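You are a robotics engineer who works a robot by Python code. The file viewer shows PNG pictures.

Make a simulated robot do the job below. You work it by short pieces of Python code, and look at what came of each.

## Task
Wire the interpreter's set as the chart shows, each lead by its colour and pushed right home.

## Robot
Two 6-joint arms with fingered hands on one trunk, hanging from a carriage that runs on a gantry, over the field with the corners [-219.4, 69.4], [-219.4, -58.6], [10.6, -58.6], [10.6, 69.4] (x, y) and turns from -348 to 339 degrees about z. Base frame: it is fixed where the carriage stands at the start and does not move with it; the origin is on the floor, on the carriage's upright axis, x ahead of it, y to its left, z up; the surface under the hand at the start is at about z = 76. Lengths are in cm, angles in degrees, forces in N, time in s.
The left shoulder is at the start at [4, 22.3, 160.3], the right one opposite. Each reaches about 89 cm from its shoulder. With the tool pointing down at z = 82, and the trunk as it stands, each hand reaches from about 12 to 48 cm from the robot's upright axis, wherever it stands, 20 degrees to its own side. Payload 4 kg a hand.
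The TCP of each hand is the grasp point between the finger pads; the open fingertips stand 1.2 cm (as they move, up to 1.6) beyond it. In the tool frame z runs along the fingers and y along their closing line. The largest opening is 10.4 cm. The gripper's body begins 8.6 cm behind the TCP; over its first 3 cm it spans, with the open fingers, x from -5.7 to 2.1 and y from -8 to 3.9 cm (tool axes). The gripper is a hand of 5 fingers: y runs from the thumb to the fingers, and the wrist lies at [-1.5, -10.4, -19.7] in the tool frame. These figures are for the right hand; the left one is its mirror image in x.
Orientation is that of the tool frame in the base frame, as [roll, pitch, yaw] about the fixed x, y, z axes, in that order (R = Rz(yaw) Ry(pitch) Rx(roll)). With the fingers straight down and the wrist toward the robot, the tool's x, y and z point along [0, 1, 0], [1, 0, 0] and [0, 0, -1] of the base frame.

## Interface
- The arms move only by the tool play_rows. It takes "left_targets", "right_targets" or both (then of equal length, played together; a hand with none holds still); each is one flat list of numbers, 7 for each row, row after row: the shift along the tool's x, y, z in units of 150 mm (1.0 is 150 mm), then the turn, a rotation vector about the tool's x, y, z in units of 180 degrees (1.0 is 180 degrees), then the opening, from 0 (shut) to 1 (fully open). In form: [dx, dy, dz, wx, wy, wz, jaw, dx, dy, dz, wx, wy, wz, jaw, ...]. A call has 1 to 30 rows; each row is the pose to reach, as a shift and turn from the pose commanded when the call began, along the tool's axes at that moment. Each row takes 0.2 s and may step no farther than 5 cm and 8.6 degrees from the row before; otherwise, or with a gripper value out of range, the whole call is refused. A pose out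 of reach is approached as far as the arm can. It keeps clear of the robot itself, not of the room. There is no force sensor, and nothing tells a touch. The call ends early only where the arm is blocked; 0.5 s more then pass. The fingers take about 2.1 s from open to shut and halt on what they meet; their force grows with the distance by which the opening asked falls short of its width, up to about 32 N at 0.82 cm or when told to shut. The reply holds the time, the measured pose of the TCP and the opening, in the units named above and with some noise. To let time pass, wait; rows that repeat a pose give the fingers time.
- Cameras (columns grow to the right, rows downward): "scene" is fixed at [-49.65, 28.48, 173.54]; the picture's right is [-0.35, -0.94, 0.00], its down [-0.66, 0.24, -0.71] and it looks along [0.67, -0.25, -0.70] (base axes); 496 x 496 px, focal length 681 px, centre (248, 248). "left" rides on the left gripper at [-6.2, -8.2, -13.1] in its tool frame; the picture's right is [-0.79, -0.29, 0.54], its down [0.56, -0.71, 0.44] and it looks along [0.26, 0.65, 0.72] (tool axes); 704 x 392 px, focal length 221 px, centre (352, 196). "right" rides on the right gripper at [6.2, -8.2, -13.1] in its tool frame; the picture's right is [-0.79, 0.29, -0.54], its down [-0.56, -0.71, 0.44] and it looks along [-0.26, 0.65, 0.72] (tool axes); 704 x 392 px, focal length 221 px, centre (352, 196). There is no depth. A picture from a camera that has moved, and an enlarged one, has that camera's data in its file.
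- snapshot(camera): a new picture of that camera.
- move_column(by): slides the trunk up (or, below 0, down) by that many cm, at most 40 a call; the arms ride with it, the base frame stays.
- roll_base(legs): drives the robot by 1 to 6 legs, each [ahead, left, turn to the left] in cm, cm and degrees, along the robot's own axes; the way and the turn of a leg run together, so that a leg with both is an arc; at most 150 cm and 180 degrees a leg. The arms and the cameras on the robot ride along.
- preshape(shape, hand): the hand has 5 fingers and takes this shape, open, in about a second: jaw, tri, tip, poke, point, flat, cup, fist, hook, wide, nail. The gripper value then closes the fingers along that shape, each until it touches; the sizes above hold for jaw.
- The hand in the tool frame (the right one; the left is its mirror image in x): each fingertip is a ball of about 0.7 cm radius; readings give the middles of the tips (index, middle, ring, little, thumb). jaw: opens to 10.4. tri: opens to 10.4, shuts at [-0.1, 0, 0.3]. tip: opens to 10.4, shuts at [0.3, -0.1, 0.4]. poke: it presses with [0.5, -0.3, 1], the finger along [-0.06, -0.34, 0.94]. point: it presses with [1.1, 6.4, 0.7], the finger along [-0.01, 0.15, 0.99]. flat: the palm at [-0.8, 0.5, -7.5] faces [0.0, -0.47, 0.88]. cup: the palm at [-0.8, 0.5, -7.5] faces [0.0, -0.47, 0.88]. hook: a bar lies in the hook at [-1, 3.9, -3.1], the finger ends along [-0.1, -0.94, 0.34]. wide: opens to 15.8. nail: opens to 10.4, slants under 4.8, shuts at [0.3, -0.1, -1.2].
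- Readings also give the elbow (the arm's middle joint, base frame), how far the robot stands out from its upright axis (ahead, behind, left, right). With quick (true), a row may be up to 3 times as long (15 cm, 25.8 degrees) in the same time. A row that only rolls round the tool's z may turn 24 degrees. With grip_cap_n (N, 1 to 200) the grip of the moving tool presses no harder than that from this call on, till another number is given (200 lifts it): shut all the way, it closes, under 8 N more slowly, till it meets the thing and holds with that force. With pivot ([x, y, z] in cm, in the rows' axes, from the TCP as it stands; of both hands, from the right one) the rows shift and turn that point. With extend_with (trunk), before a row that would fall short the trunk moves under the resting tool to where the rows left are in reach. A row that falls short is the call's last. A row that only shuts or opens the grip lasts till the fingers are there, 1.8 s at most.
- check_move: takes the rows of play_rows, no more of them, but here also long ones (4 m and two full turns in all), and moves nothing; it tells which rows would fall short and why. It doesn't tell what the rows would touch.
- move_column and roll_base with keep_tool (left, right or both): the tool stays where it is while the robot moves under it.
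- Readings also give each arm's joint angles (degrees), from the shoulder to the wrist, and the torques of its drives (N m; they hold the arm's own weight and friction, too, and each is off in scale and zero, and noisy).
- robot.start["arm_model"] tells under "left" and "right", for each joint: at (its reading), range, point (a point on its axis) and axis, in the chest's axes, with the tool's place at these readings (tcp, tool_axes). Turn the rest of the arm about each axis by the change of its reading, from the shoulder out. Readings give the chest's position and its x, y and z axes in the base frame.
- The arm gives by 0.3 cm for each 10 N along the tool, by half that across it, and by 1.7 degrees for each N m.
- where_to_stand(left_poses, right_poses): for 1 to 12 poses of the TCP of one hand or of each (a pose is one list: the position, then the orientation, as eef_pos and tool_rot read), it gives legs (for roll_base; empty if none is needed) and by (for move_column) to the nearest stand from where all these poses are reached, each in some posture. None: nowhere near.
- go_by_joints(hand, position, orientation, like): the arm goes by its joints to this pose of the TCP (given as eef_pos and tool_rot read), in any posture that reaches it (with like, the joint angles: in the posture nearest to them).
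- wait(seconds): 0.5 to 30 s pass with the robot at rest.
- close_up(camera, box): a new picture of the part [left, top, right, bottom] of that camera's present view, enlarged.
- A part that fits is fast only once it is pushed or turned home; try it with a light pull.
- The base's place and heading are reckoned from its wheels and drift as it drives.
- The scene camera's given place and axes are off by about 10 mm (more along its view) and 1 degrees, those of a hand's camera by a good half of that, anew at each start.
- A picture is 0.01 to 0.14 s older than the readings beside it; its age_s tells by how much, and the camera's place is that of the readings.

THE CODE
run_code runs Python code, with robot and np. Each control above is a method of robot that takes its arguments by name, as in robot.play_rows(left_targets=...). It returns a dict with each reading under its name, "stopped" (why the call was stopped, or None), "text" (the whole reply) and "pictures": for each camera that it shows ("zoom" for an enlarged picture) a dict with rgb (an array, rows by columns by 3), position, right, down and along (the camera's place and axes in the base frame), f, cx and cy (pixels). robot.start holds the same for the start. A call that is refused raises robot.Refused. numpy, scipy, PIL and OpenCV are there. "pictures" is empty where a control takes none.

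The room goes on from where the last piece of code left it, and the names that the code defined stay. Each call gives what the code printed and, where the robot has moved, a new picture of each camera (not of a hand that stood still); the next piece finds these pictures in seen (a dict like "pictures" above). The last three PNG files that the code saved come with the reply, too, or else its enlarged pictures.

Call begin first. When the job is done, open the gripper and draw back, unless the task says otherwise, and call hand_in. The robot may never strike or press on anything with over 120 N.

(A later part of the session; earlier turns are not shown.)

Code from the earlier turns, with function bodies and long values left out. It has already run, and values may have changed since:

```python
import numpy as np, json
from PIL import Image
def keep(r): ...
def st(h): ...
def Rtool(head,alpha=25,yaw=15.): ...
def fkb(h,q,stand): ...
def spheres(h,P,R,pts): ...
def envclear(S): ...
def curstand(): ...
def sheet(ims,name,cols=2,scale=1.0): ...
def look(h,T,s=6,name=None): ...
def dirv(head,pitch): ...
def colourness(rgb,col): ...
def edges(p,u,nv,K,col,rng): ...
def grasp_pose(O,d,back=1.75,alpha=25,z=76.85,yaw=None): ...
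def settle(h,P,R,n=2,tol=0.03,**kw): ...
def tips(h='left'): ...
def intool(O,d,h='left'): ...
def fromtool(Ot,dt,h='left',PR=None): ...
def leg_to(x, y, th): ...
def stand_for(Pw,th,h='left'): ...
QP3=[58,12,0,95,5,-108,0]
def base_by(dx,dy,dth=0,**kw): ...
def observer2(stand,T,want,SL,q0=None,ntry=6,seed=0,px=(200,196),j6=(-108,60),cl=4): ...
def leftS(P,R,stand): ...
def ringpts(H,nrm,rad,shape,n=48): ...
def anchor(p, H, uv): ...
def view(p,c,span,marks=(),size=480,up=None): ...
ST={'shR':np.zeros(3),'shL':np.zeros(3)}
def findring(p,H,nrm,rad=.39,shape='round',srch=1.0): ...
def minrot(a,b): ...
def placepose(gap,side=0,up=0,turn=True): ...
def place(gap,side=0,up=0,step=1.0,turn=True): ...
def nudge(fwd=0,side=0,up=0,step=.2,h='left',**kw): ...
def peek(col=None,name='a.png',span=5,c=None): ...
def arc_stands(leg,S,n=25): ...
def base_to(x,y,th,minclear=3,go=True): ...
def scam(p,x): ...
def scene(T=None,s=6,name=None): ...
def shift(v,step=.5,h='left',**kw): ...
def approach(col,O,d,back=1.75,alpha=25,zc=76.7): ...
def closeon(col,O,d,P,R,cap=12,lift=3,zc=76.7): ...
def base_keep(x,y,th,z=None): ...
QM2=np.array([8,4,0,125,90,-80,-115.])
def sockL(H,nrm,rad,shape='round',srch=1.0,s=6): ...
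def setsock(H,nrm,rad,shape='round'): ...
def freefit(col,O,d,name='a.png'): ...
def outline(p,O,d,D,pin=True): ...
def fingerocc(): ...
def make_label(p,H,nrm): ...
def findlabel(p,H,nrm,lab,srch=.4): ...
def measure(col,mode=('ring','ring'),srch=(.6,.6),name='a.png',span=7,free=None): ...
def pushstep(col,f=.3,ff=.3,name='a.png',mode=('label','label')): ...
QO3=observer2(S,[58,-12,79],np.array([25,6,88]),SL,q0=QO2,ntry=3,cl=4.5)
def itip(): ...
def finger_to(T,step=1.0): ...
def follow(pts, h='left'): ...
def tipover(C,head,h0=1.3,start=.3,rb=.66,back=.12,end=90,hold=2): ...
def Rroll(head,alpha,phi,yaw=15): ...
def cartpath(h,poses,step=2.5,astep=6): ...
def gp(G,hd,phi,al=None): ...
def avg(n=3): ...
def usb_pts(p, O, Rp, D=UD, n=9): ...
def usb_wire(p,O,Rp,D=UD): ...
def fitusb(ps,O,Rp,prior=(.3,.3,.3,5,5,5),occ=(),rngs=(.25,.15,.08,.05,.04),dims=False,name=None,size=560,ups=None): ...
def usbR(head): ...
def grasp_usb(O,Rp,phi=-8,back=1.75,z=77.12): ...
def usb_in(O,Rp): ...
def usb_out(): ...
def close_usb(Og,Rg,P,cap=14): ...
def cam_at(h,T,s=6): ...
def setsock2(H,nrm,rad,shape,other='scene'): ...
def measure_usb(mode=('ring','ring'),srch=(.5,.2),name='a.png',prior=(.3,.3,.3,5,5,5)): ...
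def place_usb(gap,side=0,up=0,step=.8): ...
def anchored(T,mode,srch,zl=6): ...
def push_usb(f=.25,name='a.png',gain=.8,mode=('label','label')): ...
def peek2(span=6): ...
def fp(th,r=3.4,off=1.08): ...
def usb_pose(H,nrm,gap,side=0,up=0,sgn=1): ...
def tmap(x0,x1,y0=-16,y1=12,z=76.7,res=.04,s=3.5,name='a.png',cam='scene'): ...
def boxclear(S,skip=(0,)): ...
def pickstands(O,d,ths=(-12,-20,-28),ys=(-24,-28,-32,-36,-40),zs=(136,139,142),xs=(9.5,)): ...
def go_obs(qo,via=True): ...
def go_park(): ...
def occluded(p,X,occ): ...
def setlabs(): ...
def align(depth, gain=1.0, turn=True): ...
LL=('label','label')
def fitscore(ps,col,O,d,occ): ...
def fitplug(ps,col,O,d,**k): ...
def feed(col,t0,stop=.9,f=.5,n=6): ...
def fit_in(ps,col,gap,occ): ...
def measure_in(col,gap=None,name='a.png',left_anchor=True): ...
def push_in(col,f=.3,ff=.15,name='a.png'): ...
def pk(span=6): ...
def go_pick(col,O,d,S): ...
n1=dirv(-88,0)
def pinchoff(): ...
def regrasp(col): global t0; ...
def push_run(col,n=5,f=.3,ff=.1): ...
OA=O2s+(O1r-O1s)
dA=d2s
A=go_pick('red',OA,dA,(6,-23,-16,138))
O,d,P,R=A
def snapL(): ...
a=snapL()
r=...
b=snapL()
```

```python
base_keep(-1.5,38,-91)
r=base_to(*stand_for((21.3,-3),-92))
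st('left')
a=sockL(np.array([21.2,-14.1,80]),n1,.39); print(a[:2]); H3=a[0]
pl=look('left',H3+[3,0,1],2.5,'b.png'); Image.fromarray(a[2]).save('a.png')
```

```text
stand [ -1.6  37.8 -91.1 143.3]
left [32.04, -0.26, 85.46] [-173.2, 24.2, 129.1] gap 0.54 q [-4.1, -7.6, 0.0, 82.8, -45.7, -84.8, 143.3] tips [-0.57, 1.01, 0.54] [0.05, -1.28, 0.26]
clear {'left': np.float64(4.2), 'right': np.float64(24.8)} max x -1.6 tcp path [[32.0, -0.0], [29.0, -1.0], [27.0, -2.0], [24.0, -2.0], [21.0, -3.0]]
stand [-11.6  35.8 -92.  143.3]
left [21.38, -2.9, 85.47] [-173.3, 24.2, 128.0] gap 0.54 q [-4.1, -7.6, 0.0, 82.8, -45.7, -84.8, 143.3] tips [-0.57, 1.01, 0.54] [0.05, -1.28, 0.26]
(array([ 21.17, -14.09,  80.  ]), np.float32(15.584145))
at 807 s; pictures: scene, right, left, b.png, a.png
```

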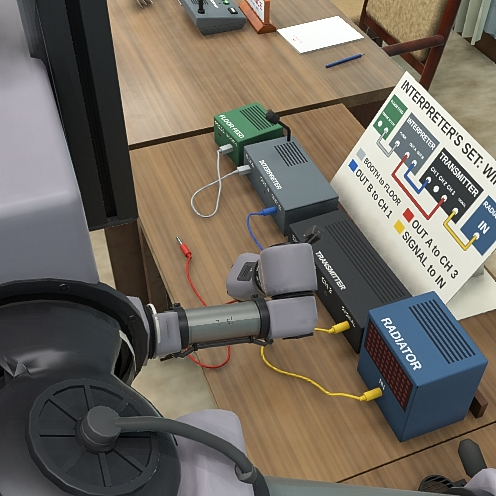

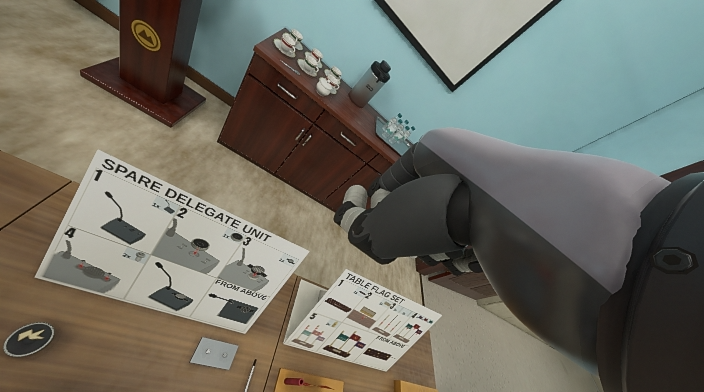

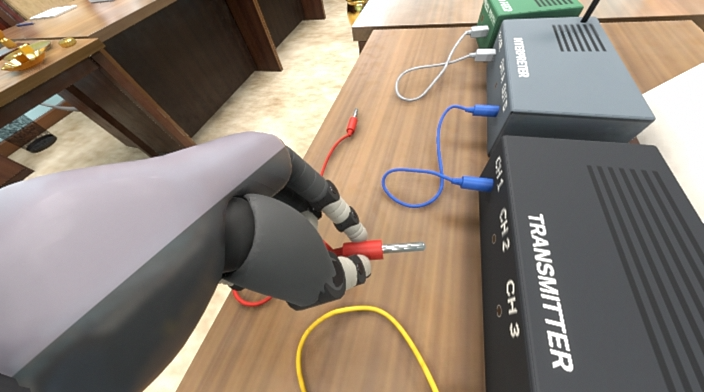

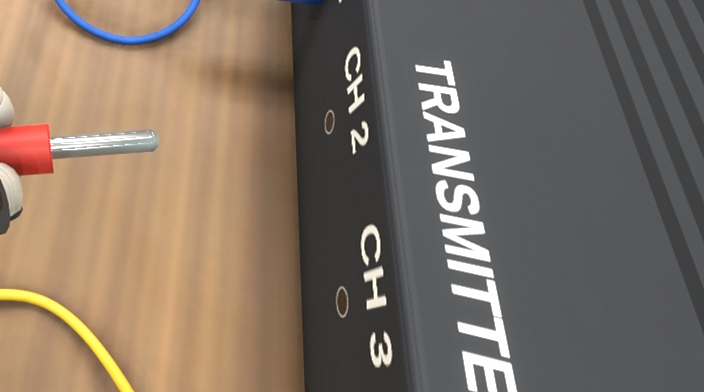

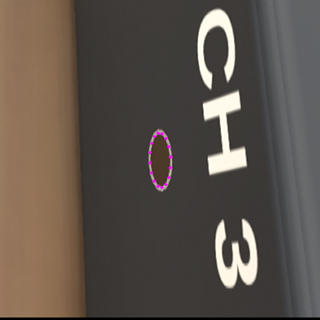

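```python
R_=minrot(Rtool(-88)@ST['dt'],n1)@Rtool(-88)
for S in [(-11.6,39,-92,141),(-11.6,41,-92,141),(-11.6,41,-92,144),(-11,40,-90,142)]:
    q,e,SL=leftS(H3-1*n1-R_@ST['Ot'],R_,S);print(S,q.round(0),round(e,2))
    qo=observer2(S,H3-2*n1,H3+[-30,12,10],SL,q0=QO3,ntry=1,cl=5)
    def pc(qs):
        me=1e9
        for a,b in zip(qs[:-1],qs[1:]):
            me=min(me,min(envclear(spheres('right',*fkb('right',np.array(a)+(np.array(b)-np.array(a))*t,S))) for t in np.linspace(0,1,15)))
        return round(me,1)
    print('   path',pc([QP3,QM2]),pc([QM2,QO3]),pc([QO3,qo]))
```

```text
(-11.6, 39, -92, 141) [ 12.  -4.   0.  60. -44. -72. 134.] 0.0
obs q [  -4.   -7.    0.   93.   91.  -80. -155.] cam [-22.   4.  90.] px 193 201 env 4.9 arm 11.1 cost 10.3
   path 11.5 4.3 4.9
(-11.6, 41, -92, 141) [ 15.  -4.   0.  55. -44. -71. 135.] 0.0
obs q [  -1.   -7.    0.   90.   91.  -79. -155.] cam [-22.   4.  90.] px 193 201 env 4.9 arm 11.0 cost 10.2
   path 12.2 6.0 4.9
(-11.6, 41, -92, 144) [ 18.  -4.   0.  45. -45. -65. 141.] 0.0
obs q [  -3.   -7.    0.   91.   90.  -71. -139.] cam [-22.   7.  93.] px 198 209 env 4.9 arm 11.9 cost 15.2
   path 15.0 7.4 4.9
(-11, 40, -90, 142) [ 16.  -6.   0.  52. -47. -69. 137.] 0.0
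obs q [  -4.   -7.    0.   91.   91.  -76. -155.] cam [-20.   4.  90.] px 194 202 env 4.9 arm 9.3 cost 9.0
   path 12.6 6.1 4.9
at 807 s; pictures: none, as the robot has not moved
```

```python
base_keep(-11.6,40.5,-92,141.5); S=curstand()
q,e,SL=leftS(H3-1*n1-R_@ST['Ot'],R_,S)
qo=observer2(S,H3-2*n1,H3+[-30,12,10],SL,q0=QO3,ntry=1,cl=5); qo[6]=max(qo[6],-150)
r=go_obs(qo)
if r:
    H3=sockL(H3,n1,.39)[0]; print(H3); setsock(H3,n1,.39); ST['labs']=setlabs()
    place(6.5,0,2); measure('red')
```

```text
stand [-11.5  40.4 -92.  141.6]
left [21.29, -3.06, 85.63] [-173.3, 24.1, 128.0] gap 0.54 q [3.5, -7.0, 0.0, 77.9, -44.9, -87.2, 142.1] tips [-0.57, 1.01, 0.54] [0.05, -1.28, 0.26]
obs q [  -2.   -7.    0.   90.   91.  -79. -155.] cam [-22.   4.  90.] px 193 201 env 4.9 arm 10.9 cost 10.3
(np.float64(12.4), np.float64(23.6))
(np.float64(5.8), np.float64(12.4))
(np.float64(4.9), np.float64(10.7))
right [-8.39, -2.9, 96.87] [113.3, 55.7, 65.0] gap 0.04 q [-1.7, -7.1, 0.0, 89.8, 91.1, -78.8, -150.0] tips [0.65, -0.5, -5.74] [2.03, 1.78, -1.94]
[ 21.19 -14.12  80.  ]
right ring 10.5 [-0.19 -0.23 -0.39]
left 15.1 [0. 0. 0.]
right 9.8 [ 0. -0.  0.]
pose err [-0.01  0.03 -0.04]
red O [20.91 -7.61 81.86] head/pitch [-87.2  -1.1]  [(54, 0.27), (64, 0.6)]
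anchor [11.9, 10.7] shL [ 0.03 -0.02  0.02] shR [-0.17 -0.18 -0.4 ] | pinch back 1.74 above axis 0.39
TIP side -0.00 up 1.80 depth -3.51 | body gap 6.51 | yaw err 0.8 pitch -1.1
at 821 s; pictures: scene, right, left, c.png, a.png
```

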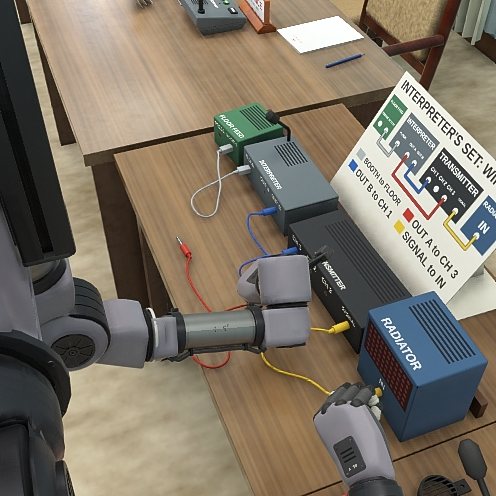

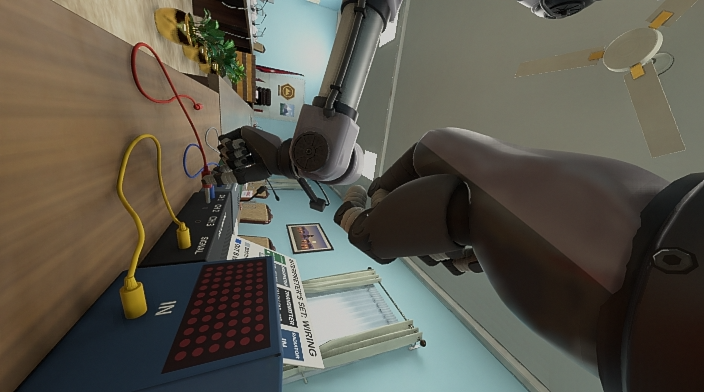

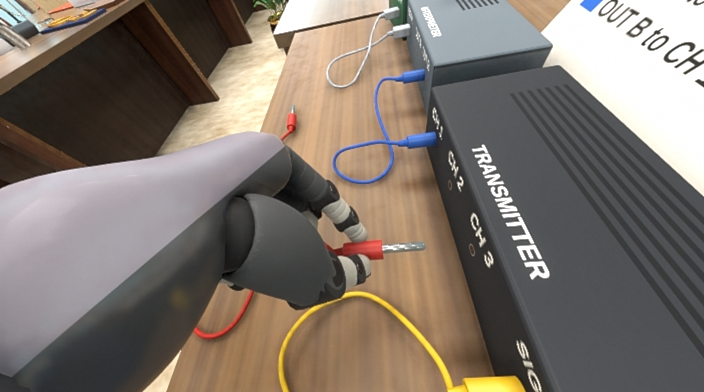

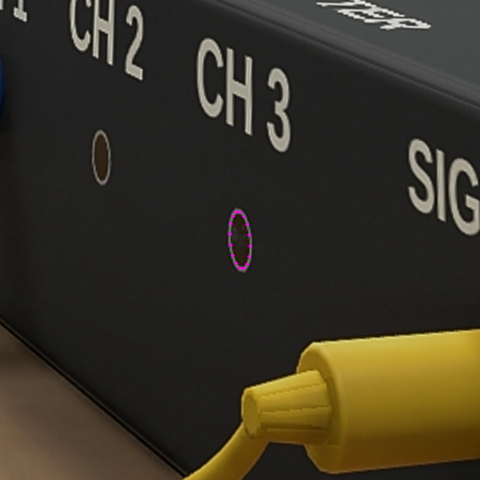

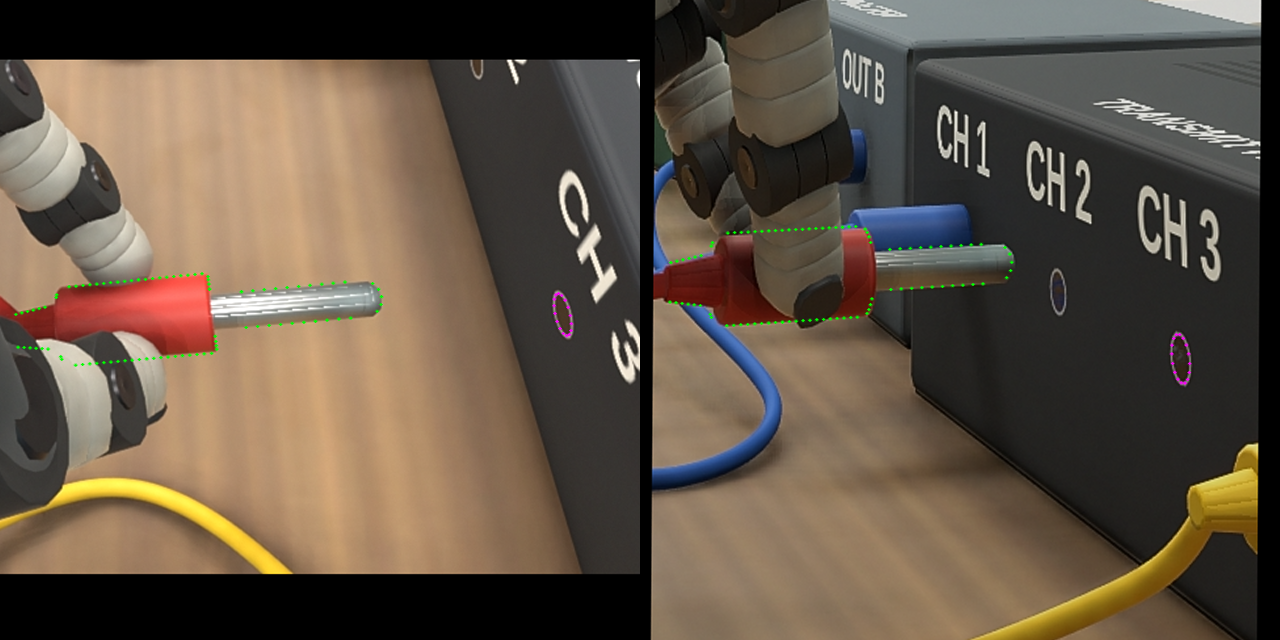

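```python
place(4.3,0,0,step=.7); measure('red',name='b.png'); ST['labs']=setlabs()
align(-.6,.7); measure('red',LL,(.4,.8)); e1=ST['e'].copy()
nudge(.3,-.5*e1[1],-.7*e1[2],step=.15); measure('red',LL,(.4,.8)); print(e1,ST['e'])
```

```text
pose err [ 0.1   0.04 -0.  ]
red O [20.9  -9.68 79.97] head/pitch [-92.1  -0.3]  [(56, 0.47), (61, 0.96)]
anchor [11.8, 11.2] shL [-0.1  -0.01 -0.03] shR [-0.17 -0.18 -0.4 ] | pinch back 1.72 above axis 0.31
TIP side -0.35 up -0.04 depth -1.45 | body gap 4.44 | yaw err -4.1 pitch -0.3
left 12.8 [0. 0. 0.]
right 8.0 [-0. -0.  0.]
red O [ 21.17 -10.55  80.  ] head/pitch [-87.6  -0. ]  [(54, 0.62), (60, 0.54)]
anchor [119.2, 97.9] shL [-0.08  0.   -0.03] shR [-0.17 -0.18 -0.4 ] | pinch back 1.76 above axis 0.29
TIP side 0.13 up -0.00 depth -0.57 | body gap 3.57 | yaw err 0.4 pitch -0.0
asked 0.30 -0.07 0.00 moved 0.22 -0.10 -0.03 dtorque [ 0.5 -0.2  0.2  0.4 -0.  -0.1  0. ] tips [-0.57, 1.01, 0.54] [0.05, -1.31, 0.31]
red O [ 21.28 -10.95  79.99] head/pitch [-84.4   0.4]  [(55, 0.41), (55, 0.81)]
anchor [115.2, 92.2] shL [-0.02 -0.14  0.02] shR [-0.17 -0.18 -0.4 ] | pinch back 1.75 above axis 0.33
TIP side 0.39 up 0.01 depth -0.17 | body gap 3.17 | yaw err 3.6 pitch 0.4
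[-0.57  0.13 -0.  ] [-0.17  0.39  0.01]
at 826 s; pictures: scene, left, b.png, a.png
```

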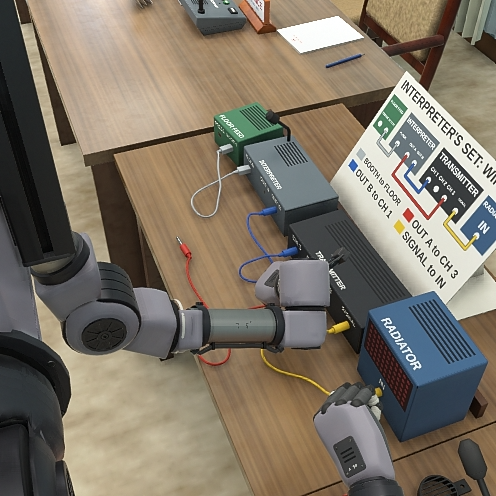

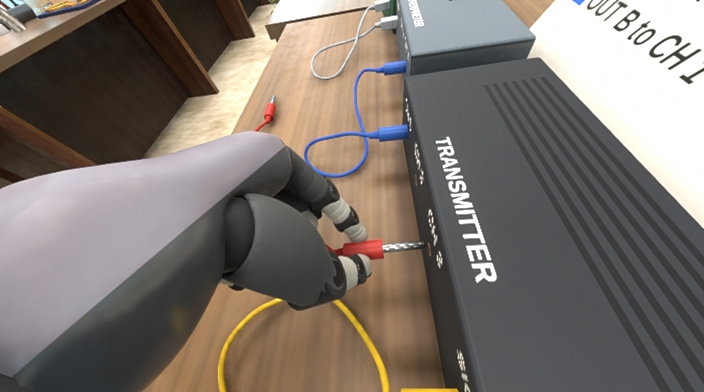

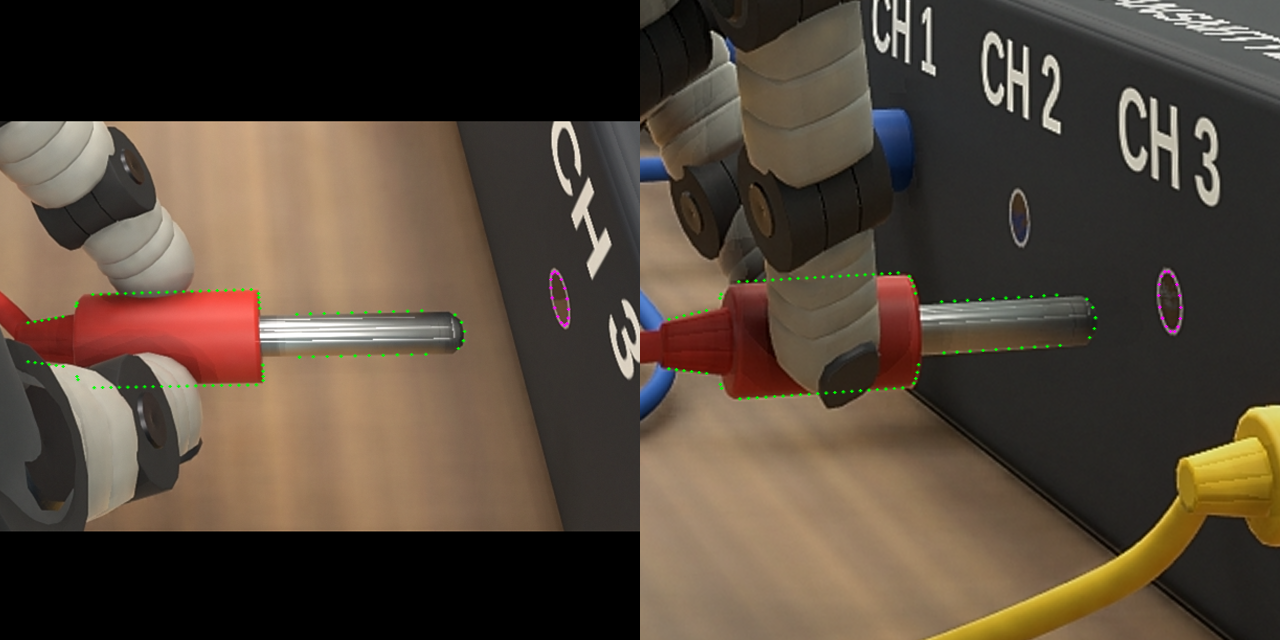

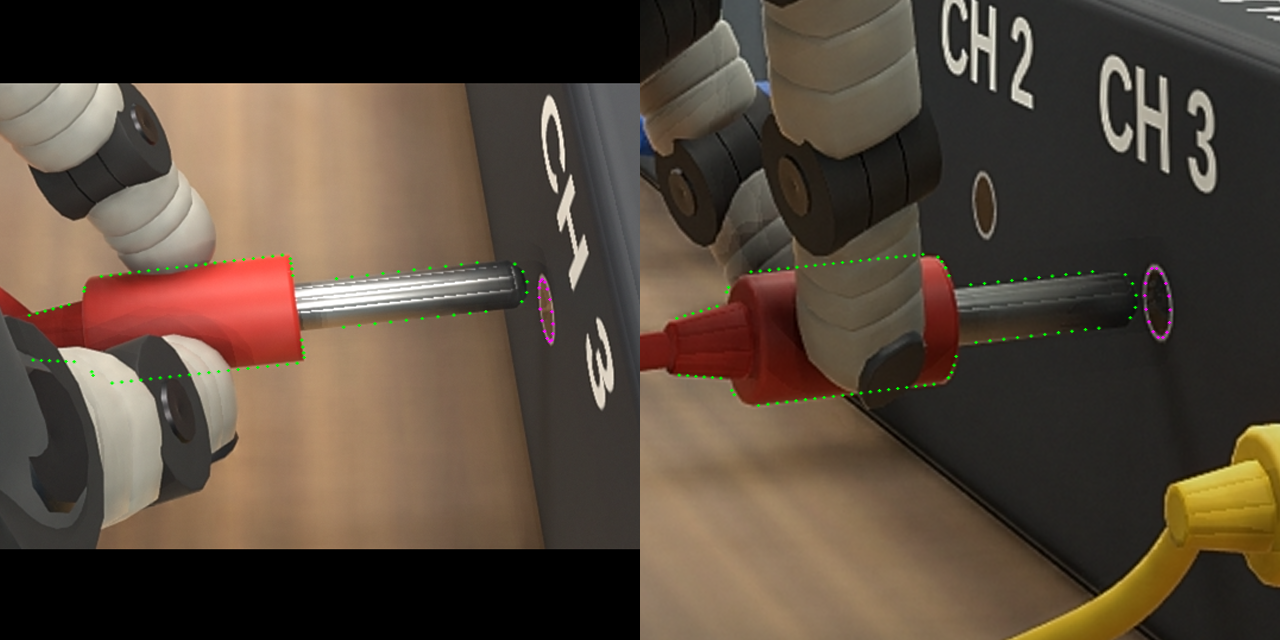

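```python
ST['e']=np.array([-.17,.2,.01]); ST['d']=dirv(-88+1.3,.3); align(-.25)
L_=[]
for i in range(3):
    measure('red',LL,(.4,.8)); L_.append(ST['e'].copy()); 
    if i<2: nudge(.03*(1-2*i),0,0)
print(np.round(L_,2))
```

```text
red O [ 21.02 -10.82  79.9 ] head/pitch [-87.9  -0.6]  [(51, 0.67), (58, 0.63)]
anchor [114.3, 88.4] shL [-0.08  0.04 -0.04] shR [-0.17 -0.19 -0.4 ] | pinch back 1.71 above axis 0.29
TIP side -0.04 up -0.14 depth -0.30 | body gap 3.30 | yaw err 0.1 pitch -0.6
asked 0.03 0.00 0.00 moved 0.00 0.00 0.00 dtorque [ 0.6 -0.1 -0.2  0.2 -0.1 -0.  -0. ] tips [-0.58, 0.96, 0.5] [0.06, -1.23, 0.35]
red O [ 21.04 -10.84  79.89] head/pitch [-87.9  -0.6]  [(52, 0.61), (62, 0.57)]
anchor [124.1, 90.8] shL [-0.07  0.02 -0.03] shR [-0.17 -0.18 -0.4 ] | pinch back 1.71 above axis 0.31
TIP side -0.03 up -0.14 depth -0.28 | body gap 3.28 | yaw err 0.1 pitch -0.6
asked -0.03 0.00 0.00 moved 0.00 0.00 0.00 dtorque [ 0.2  0.3  0.1 -0.2  0.1  0.  -0. ] tips [-0.58, 0.95, 0.4] [0.06, -1.23, 0.35]
red O [ 21.06 -10.85  79.92] head/pitch [-87.2  -0.5]  [(52, 0.63), (59, 0.69)]
anchor [116.7, 91.9] shL [-0.06  0.02 -0.03] shR [-0.17 -0.18 -0.4 ] | pinch back 1.70 above axis 0.37
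TIP side 0.03 up -0.11 depth -0.27 | body gap 3.27 | yaw err 0.8 pitch -0.5
[[-0.3  -0.04 -0.14]
 [-0.28 -0.03 -0.14]
 [-0.27  0.03 -0.11]]
at 829 s; pictures: scene, a.png
```

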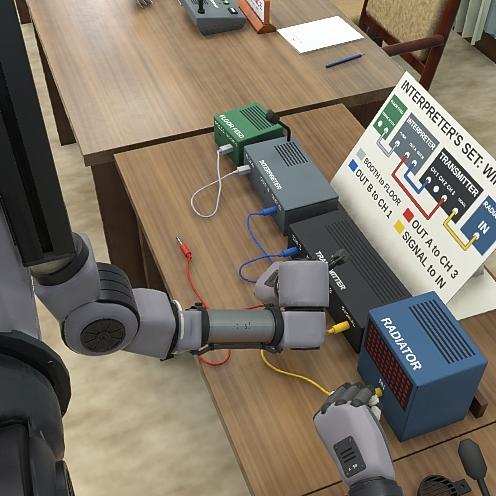

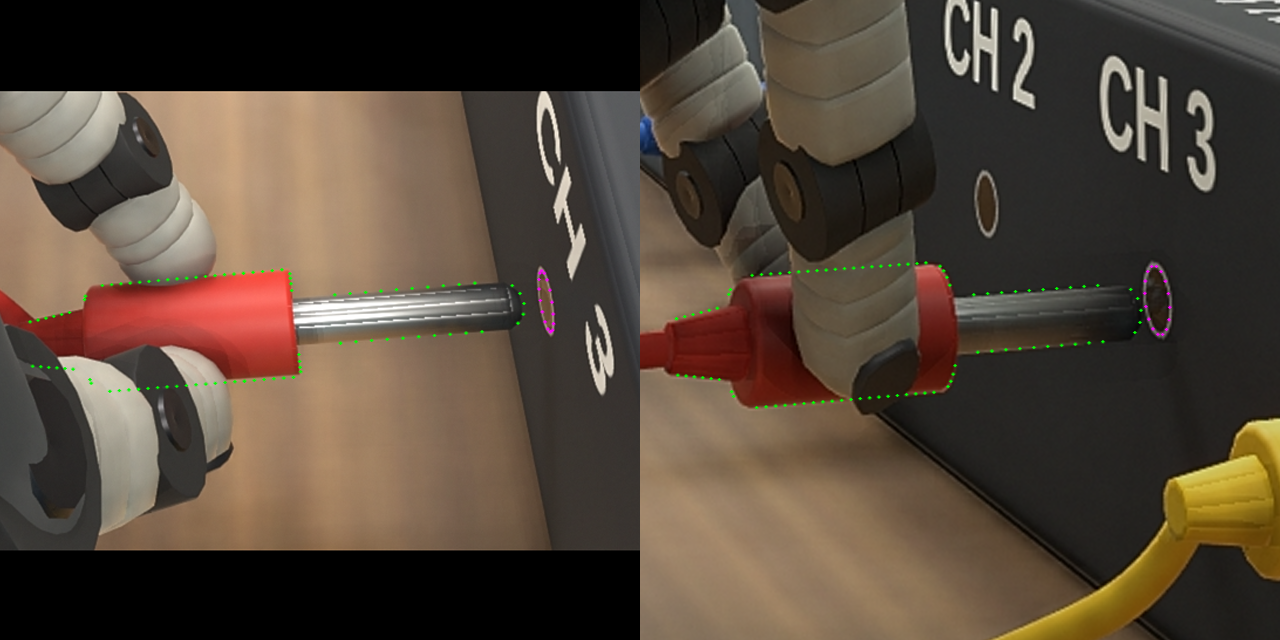

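```python
t0=avg(2)[0]
nudge(.12,0,.1,step=.1); measure('red',LL,(.4,.8),name='b.png'); e=ST['e']
if abs(e[1])<.22 and abs(e[2])<.12:
    nudge(.5,-.5*e[1],-e[2],step=.08); measure('red',LL,(.4,.8)); print(avg(1)[0]-t0)
```

```text
asked 0.12 0.00 0.10 moved 0.01 -0.05 0.17 dtorque [-0.4 -0.2  0.1 -0.1  0.  -0.1 -0.1] tips [-0.58, 0.95, 0.4] [-0.06, -1.21, 0.3]
red O [ 21.07 -10.85  80.06] head/pitch [-87.2  -0.5]  [(54, 0.47), (59, 0.58)]
anchor [115.2, 85.8] shL [-0.01  0.01 -0.01] shR [-0.17 -0.18 -0.4 ] | pinch back 1.70 above axis 0.41
TIP side 0.04 up 0.03 depth -0.27 | body gap 3.27 | yaw err 0.8 pitch -0.5
asked 0.50 -0.02 -0.03 moved 0.68 -0.00 0.07 dtorque [ 0.  -0.3 -0.1  0.3  0.  -0.1  0. ] tips [-0.58, 0.95, 0.4] [-0.06, -1.21, 0.3]
red O [ 21.05 -11.43  80.05] head/pitch [-87.2  -0.6]  [(48, 0.47), (58, 0.52)]
anchor [112.2, 93.0] shL [-0.06  0.09 -0.04] shR [-0.17 -0.18 -0.4 ] | pinch back 1.70 above axis 0.46
TIP side -0.00 up 0.01 depth 0.31 | body gap 2.69 | yaw err 0.8 pitch -0.6
[ 0.6  0.1 -0.2 -0.1  0.   0.  -0.1]
at 833 s; pictures: scene, left, b.png, a.png
```

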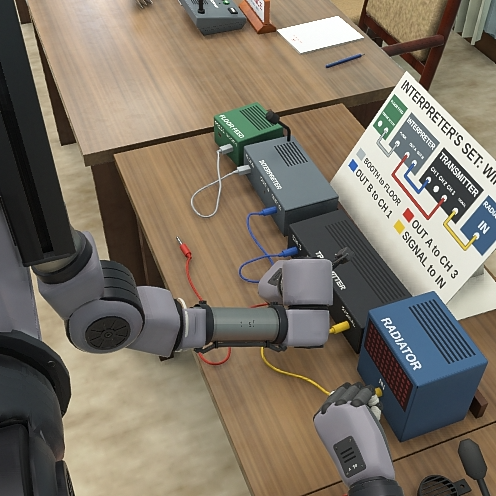

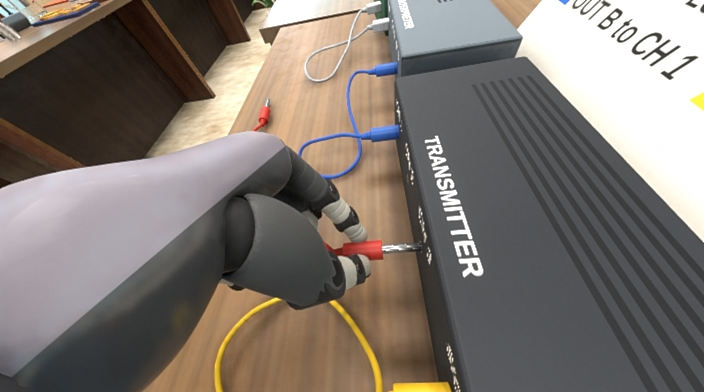

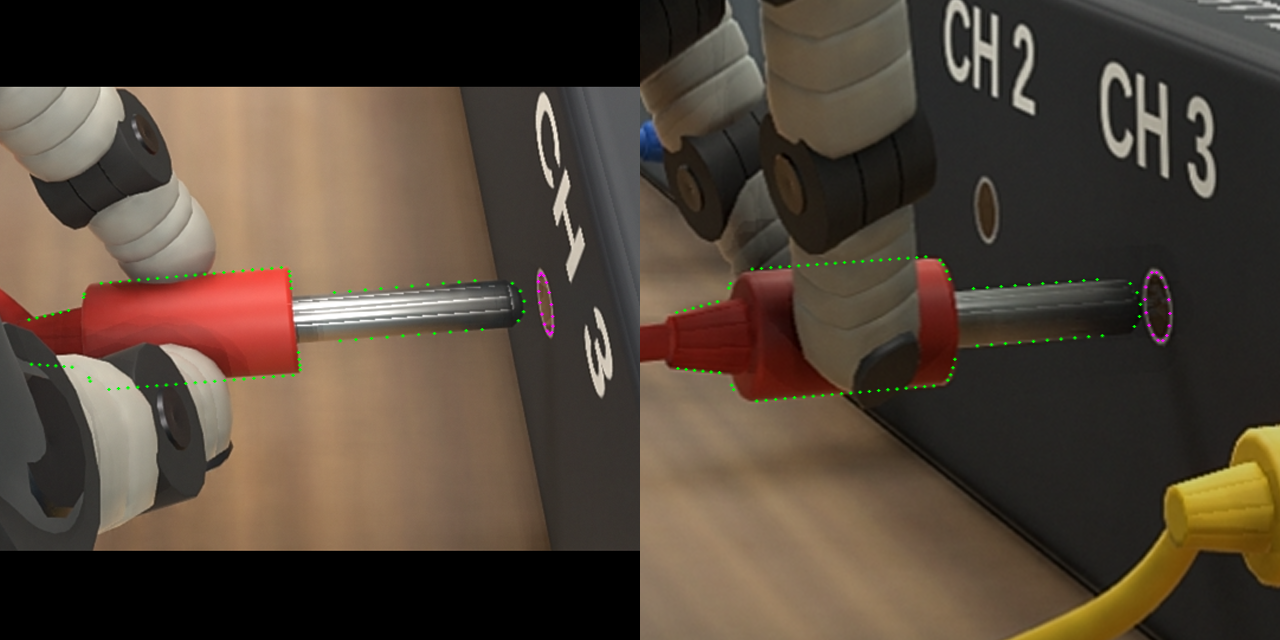

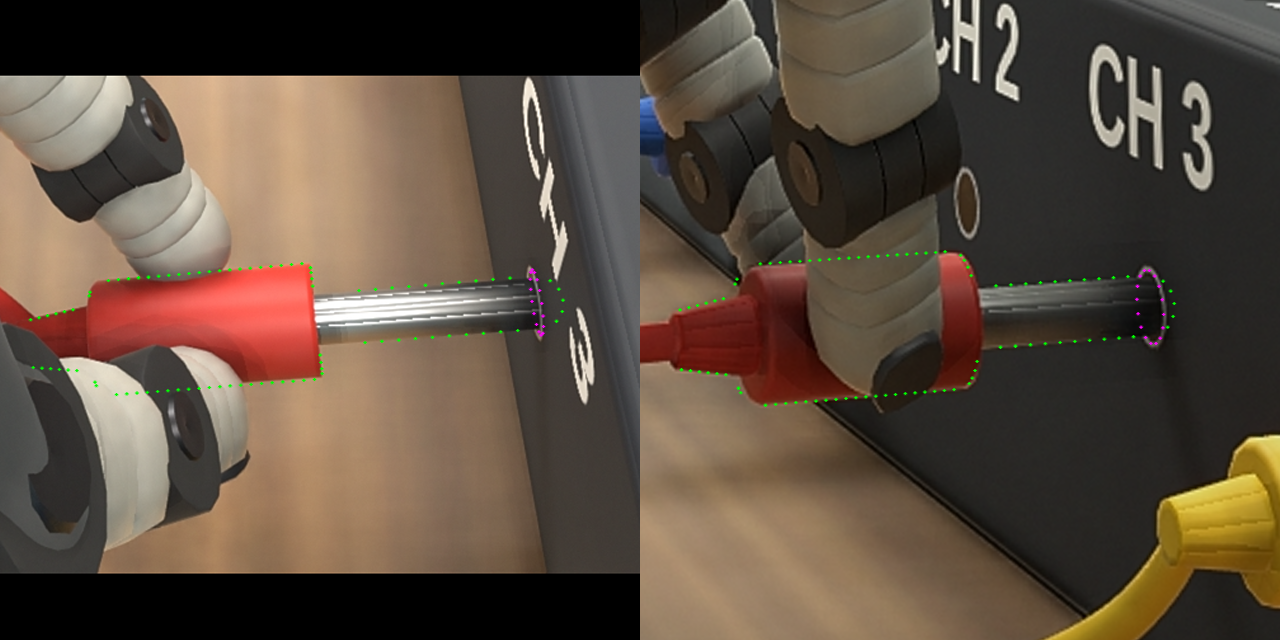

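```python
feed('red',t0,stop=1.6,f=.45)
for i in range(3):
    if ST['e'][0]>1.4: break
    push_in('red',.25,0.0,'b.png')
    if pinchoff()[2]>.6: break
print(ST['e'],pinchoff())
```

```text
asked 0.45 0.04 -0.03 moved 0.46 -0.06 -0.18 dtorque [ 0.  -0.1  0.8 -0.   0.  -0.1  0.1] tips [-0.58, 0.95, 0.4] [-0.06, -1.21, 0.3]
red O [ 21.1  -11.88  79.98] head/pitch [-87.1   0.1]  [(42, 0.55), (52, 0.47)]
anchor [104.5, 85.8] shL [0.08 0.1  0.01] shR [-0.17 -0.18 -0.4 ] | pinch back 1.70 above axis 0.40
TIP side 0.04 up -0.01 depth 0.76 | body gap 2.24 | yaw err 0.9 pitch 0.1
load [ 0.6 -0.1  0.2 -0.2  0.   0.   0. ]
asked 0.45 0.04 0.01 moved 0.19 0.16 -0.03 dtorque [ 0.8  0.6 -0.1  0.7  0.   0.2 -0. ] tips [-0.58, 0.95, 0.4] [0.06, -1.23, 0.32]
red O [ 21.09 -12.19  79.98] head/pitch [-87.5   0.6]  [(39, 0.76), (50, 0.35)]
anchor [97.1, 84.1] shL [-0.08 -0.05 -0.03] shR [-0.21 -0.26 -0.42] | pinch back 1.71 above axis 0.34
TIP side -0.00 up 0.01 depth 1.07 | body gap 1.93 | yaw err 0.5 pitch 0.6
load [ 1.8 -0.1 -0.3 -0.1 -0.1  0.3  0. ]
asked 0.33 0.02 0.03 moved 0.38 -0.03 0.03 dtorque [ 1.7 -0.6  0.2  0.9 -0.1  0.5  0.1] tips [-0.64, 0.99, 0.49] [0.06, -1.23, 0.32]
red O [ 21.2  -12.28  79.97] head/pitch [-88.8   0.3]  [(38, 0.72), (48, 0.28)]
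anchor [52.9, 76.6] shL [ 0.03  0.15 -0.01] shR [-0.25 -0.32 -0.46] | pinch back 1.63 above axis 0.42
TIP side 0.04 up -0.02 depth 1.16 | body gap 1.84 | yaw err -0.8 pitch 0.3
load [ 3.2 -0.1 -0.1  0.6 -0.2  0.7  0. ]
asked 0.25 -0.04 0.01 moved 0.34 0.02 -0.01 dtorque [-0.3 -0.4  0.  -0.4  0.  -0.1  0. ] tips [-0.61, 0.85, 0.39] [0.15, -1.13, 0.36]
IN gap 1.48 yaw -0.3 pitch 0.8 | pinch back 1.63 side -0.00 above axis 0.37 anchor [69.9, 85.3] shL [-0.04  0.16 -0.04]
   load [ 2.5 -0.6  0.   0.9 -0.1  0.6  0. ]
[1.52 0.   0.  ] (np.float64(1.6243345034255794), np.float64(-0.022299977014059374), np.float64(0.3559041198892691))
at 841 s; pictures: scene, left, a.png, b.png
```

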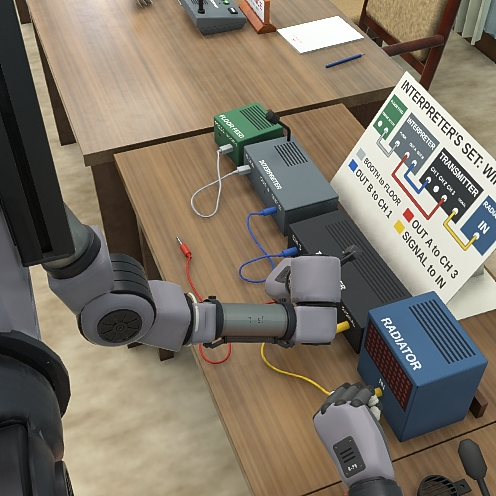

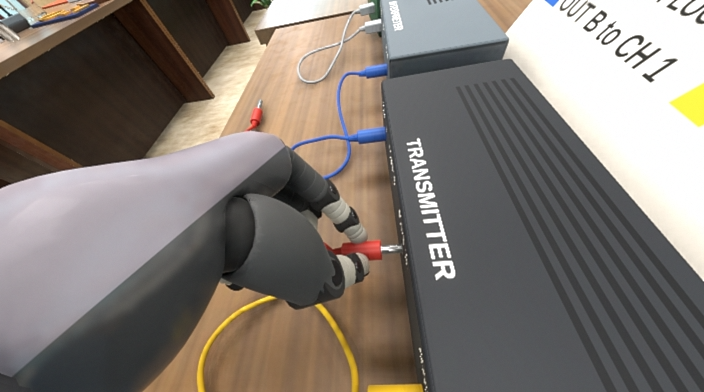

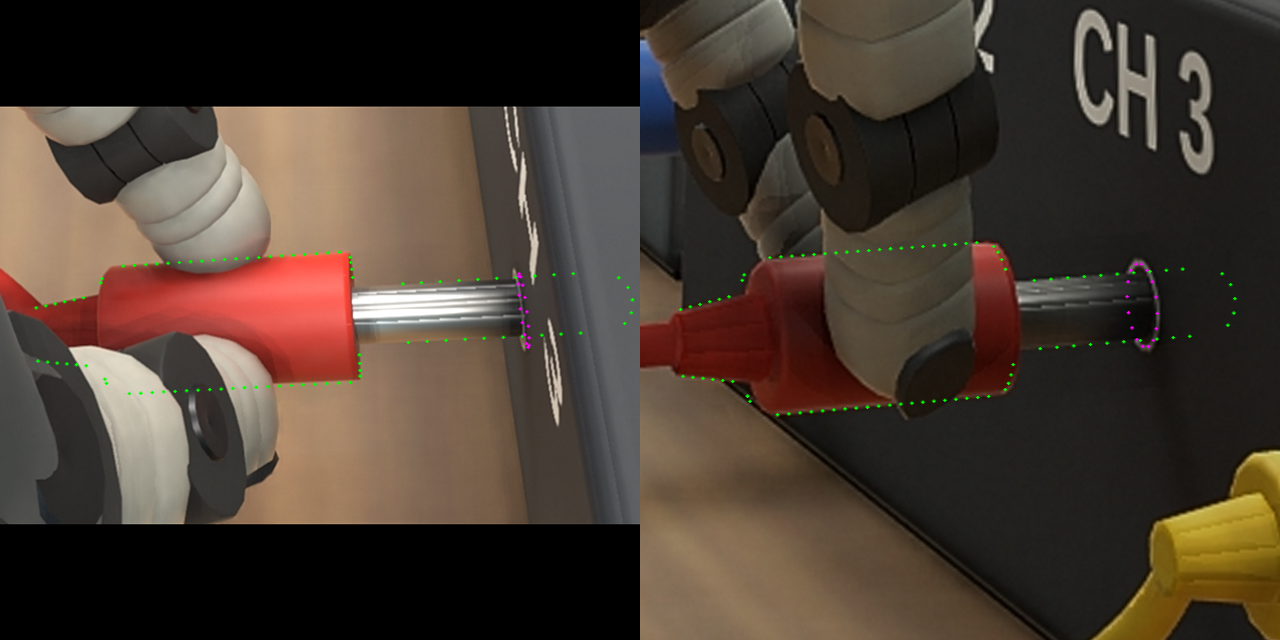

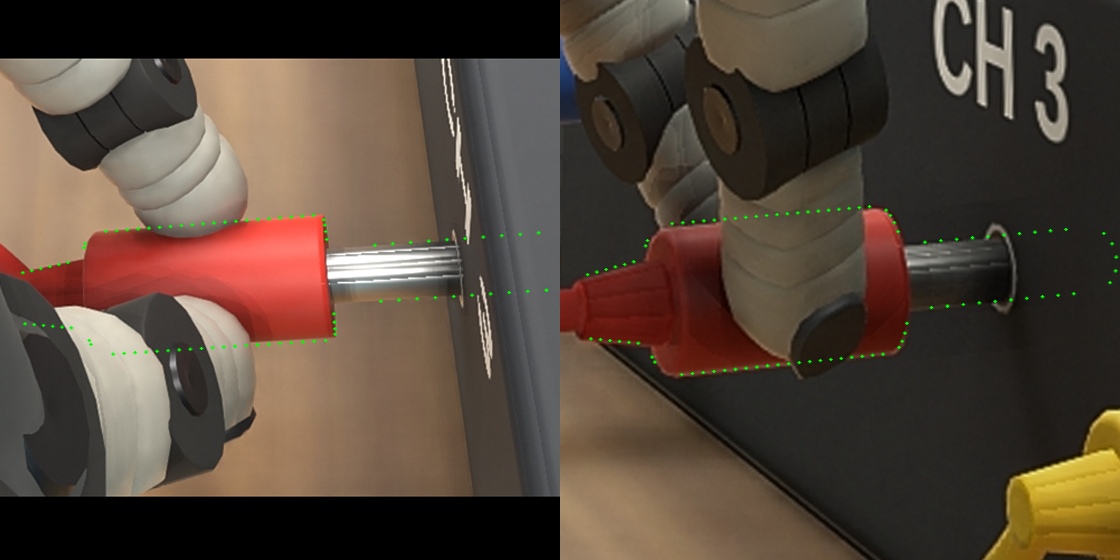

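```python
regrasp('red')
```

```text
asked -0.30 0.00 -0.10 moved -0.26 -0.09 -0.03 dtorque [-2.4  0.2  0.4 -1.1  0.1 -0.7 -0.1] tips [-0.63, 1.0, 0.49] [-0.01, -1.1, 0.28]
IN gap 1.38 yaw 0.7 pitch 1.5 | pinch back 1.69 side 0.09 above axis 0.45 anchor [68.8, 81.4] shL [-0.02 -0.07 -0.01]
asked -0.11 -0.09 -0.45 moved -0.09 -0.12 -0.39 dtorque [ 0.4  0.2 -0.5  0.3 -0.1  0.1  0. ] tips [-0.74, 1.8, 0.47] [0.01, -1.98, 0.28]
IN gap 1.38 yaw 0.4 pitch 1.6 | pinch back 1.75 side -0.08 above axis 0.07 anchor [71.4, 80.4] shL [-0.06 -0.1  -0.04]
[12.2 -0.6  0.   6.2 -1.4 -0.2  0.1]
left [21.02, -10.54, 80.15] [-174.4, 23.0, 111.8] gap 1.12 q [13.9, -4.3, 0.0, 54.1, -45.6, -69.3, 138.6] tips [-0.56, 0.97, 0.26] [0.14, -1.11, 0.22]
IN gap 1.46 yaw 0.4 pitch -0.3 | pinch back 1.89 side -0.06 above axis -0.05 anchor [52.0, 74.9] shL [-0.06  0.07 -0.04]
load [-0.7 -0.8  0.1  0.   0.2 -0.1 -0.1]
at 850 s; pictures: scene, left, c.png, a.png
```

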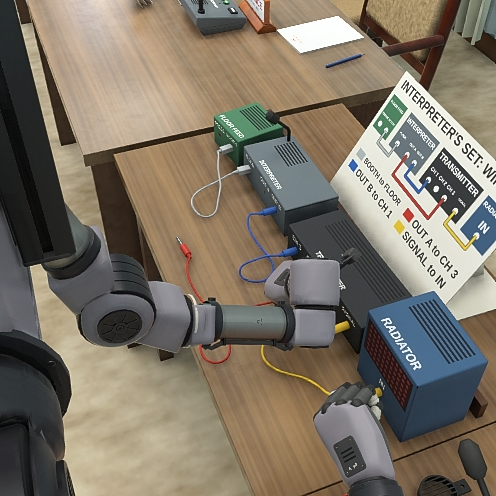

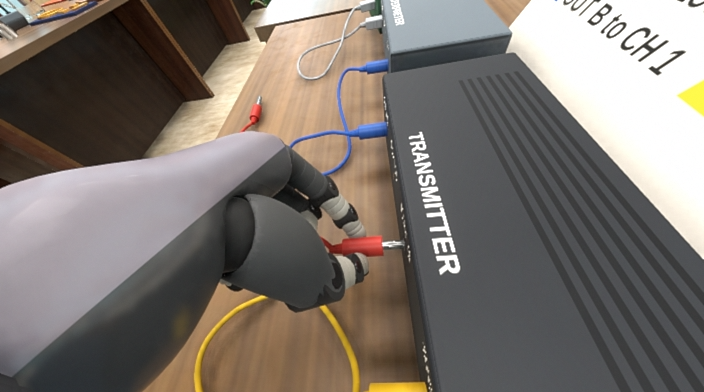

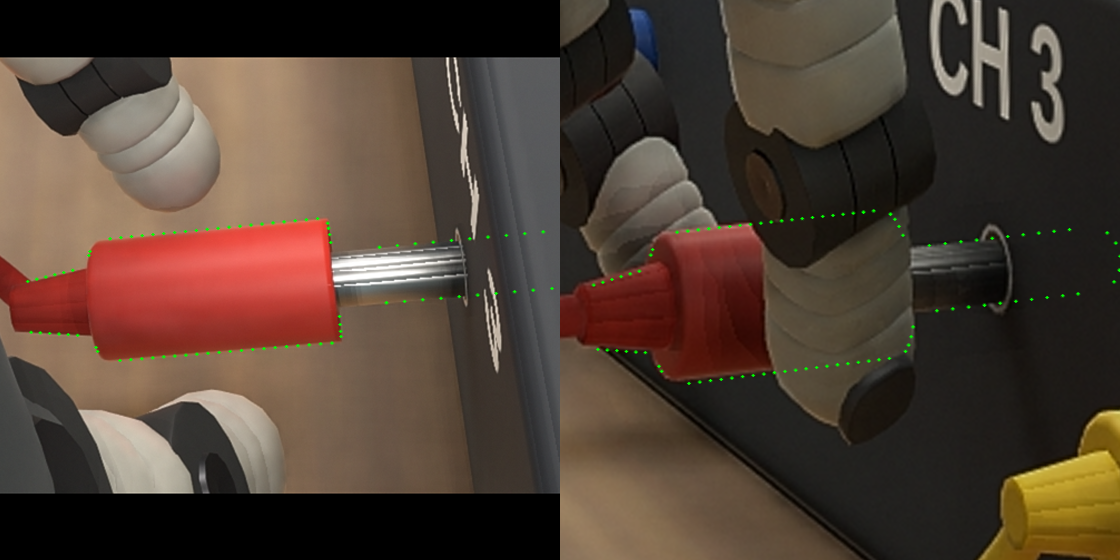

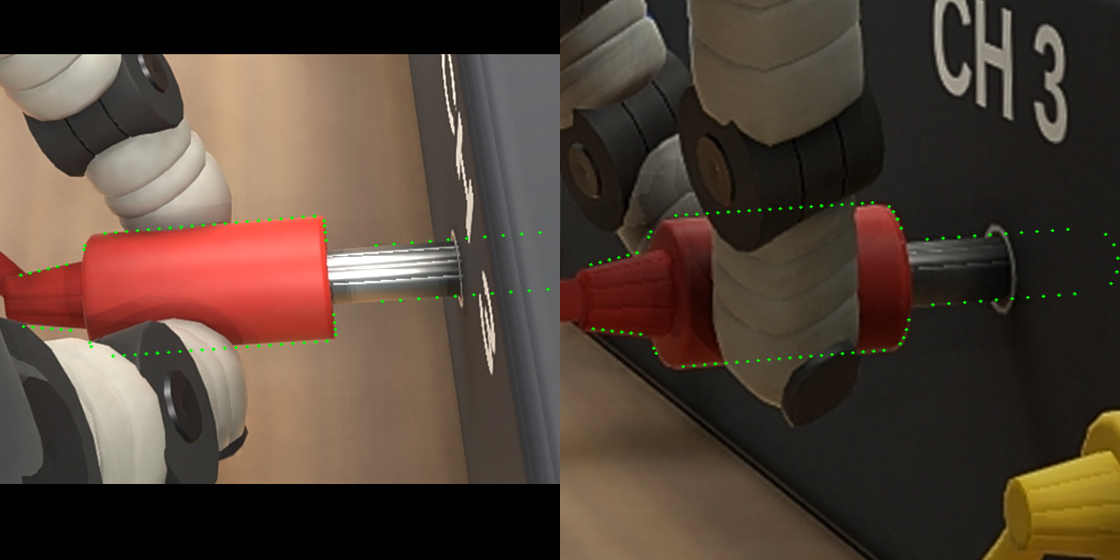

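```python
push_run('red',6)
```

```text
asked 0.30 0.02 0.02 moved 0.02 0.01 0.03 dtorque [ 1.8  0.1 -0.1  0.2 -0.3  0.6  0.1] tips [-0.56, 0.97, 0.26] [0.14, -1.11, 0.22]
IN gap 1.45 yaw 0.5 pitch -0.1 | pinch back 1.87 side -0.06 above axis -0.06 anchor [77.9, 76.3] shL [-0.06  0.06 -0.04]
   load [ 1.9 -0.1  0.4  0.9 -0.1  0.6 -0.1]
asked 0.30 0.02 0.03 moved 0.11 0.07 -0.01 dtorque [ 0.3 -0.  -1.   0.3 -0.1  0.3  0. ] tips [-0.56, 0.97, 0.26] [0.14, -1.11, 0.22]
IN gap 1.21 yaw -0.1 pitch -0.2 | pinch back 1.85 side -0.06 above axis -0.06 anchor [64.8, 74.9] shL [-0.1  -0.09 -0.03]
   load [ 3.   0.1 -0.   0.9 -0.3  0.8  0. ]
asked 0.30 -0.01 0.02 moved 0.06 0.02 -0.03 dtorque [ 1.9  0.5  0.2  0.8 -0.3  0.6  0.1] tips [-0.56, 0.97, 0.26] [0.14, -1.11, 0.22]
IN gap 1.12 yaw -0.1 pitch 0.1 | pinch back 1.82 side -0.07 above axis -0.05 anchor [56.8, 76.9] shL [-0.12 -0.13 -0.02]
   load [ 4.3  0.4  0.2  1.8 -0.5  1.4  0.1]
asked 0.30 -0.01 0.03 moved 0.19 -0.02 -0.13 dtorque [ 1.7  0.2 -0.3  0.6 -0.1  0.6  0.1] tips [-0.56, 0.97, 0.26] [0.14, -1.11, 0.22]
IN gap 1.06 yaw -0.1 pitch 0.2 | pinch back 1.78 side 0.00 above axis -0.17 anchor [72.5] shL [-0.05 -0.03 -0.02]
   load [ 6.6  0.6  0.1  2.6 -0.7  2.   0.2]
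asked 0.30 -0.01 0.04 moved 0.07 -0.02 0.01 dtorque [ 1.2  0.1 -0.4 -0.2 -0.1  0.3  0.2] tips [-0.56, 0.97, 0.26] [0.14, -1.11, 0.22]
IN gap 0.97 yaw 0.1 pitch 0.8 | pinch back 1.66 side -0.02 above axis -0.11 anchor [74.3] shL [-0.05 -0.05 -0.02]
   load [ 7.3  0.8 -0.1  3.1 -0.7  2.4  0.3]
asked 0.30 0.00 0.06 moved 0.63 -0.03 -0.02 dtorque [-1.  -0.8 -0.2 -1.1  0.  -0.8 -0. ] tips [-0.59, 0.97, 0.4] [-0.05, -1.17, 0.15]
IN gap 0.27 yaw 0.6 pitch -0.1 | pinch back 1.73 side 0.01 above axis -0.19 anchor [39.0] shL [-0.02 -0.03 -0.02]
   load [ 6.   0.6 -0.1  2.7 -0.6  1.6  0.2]
at 861 s; pictures: scene, left, a.png
```

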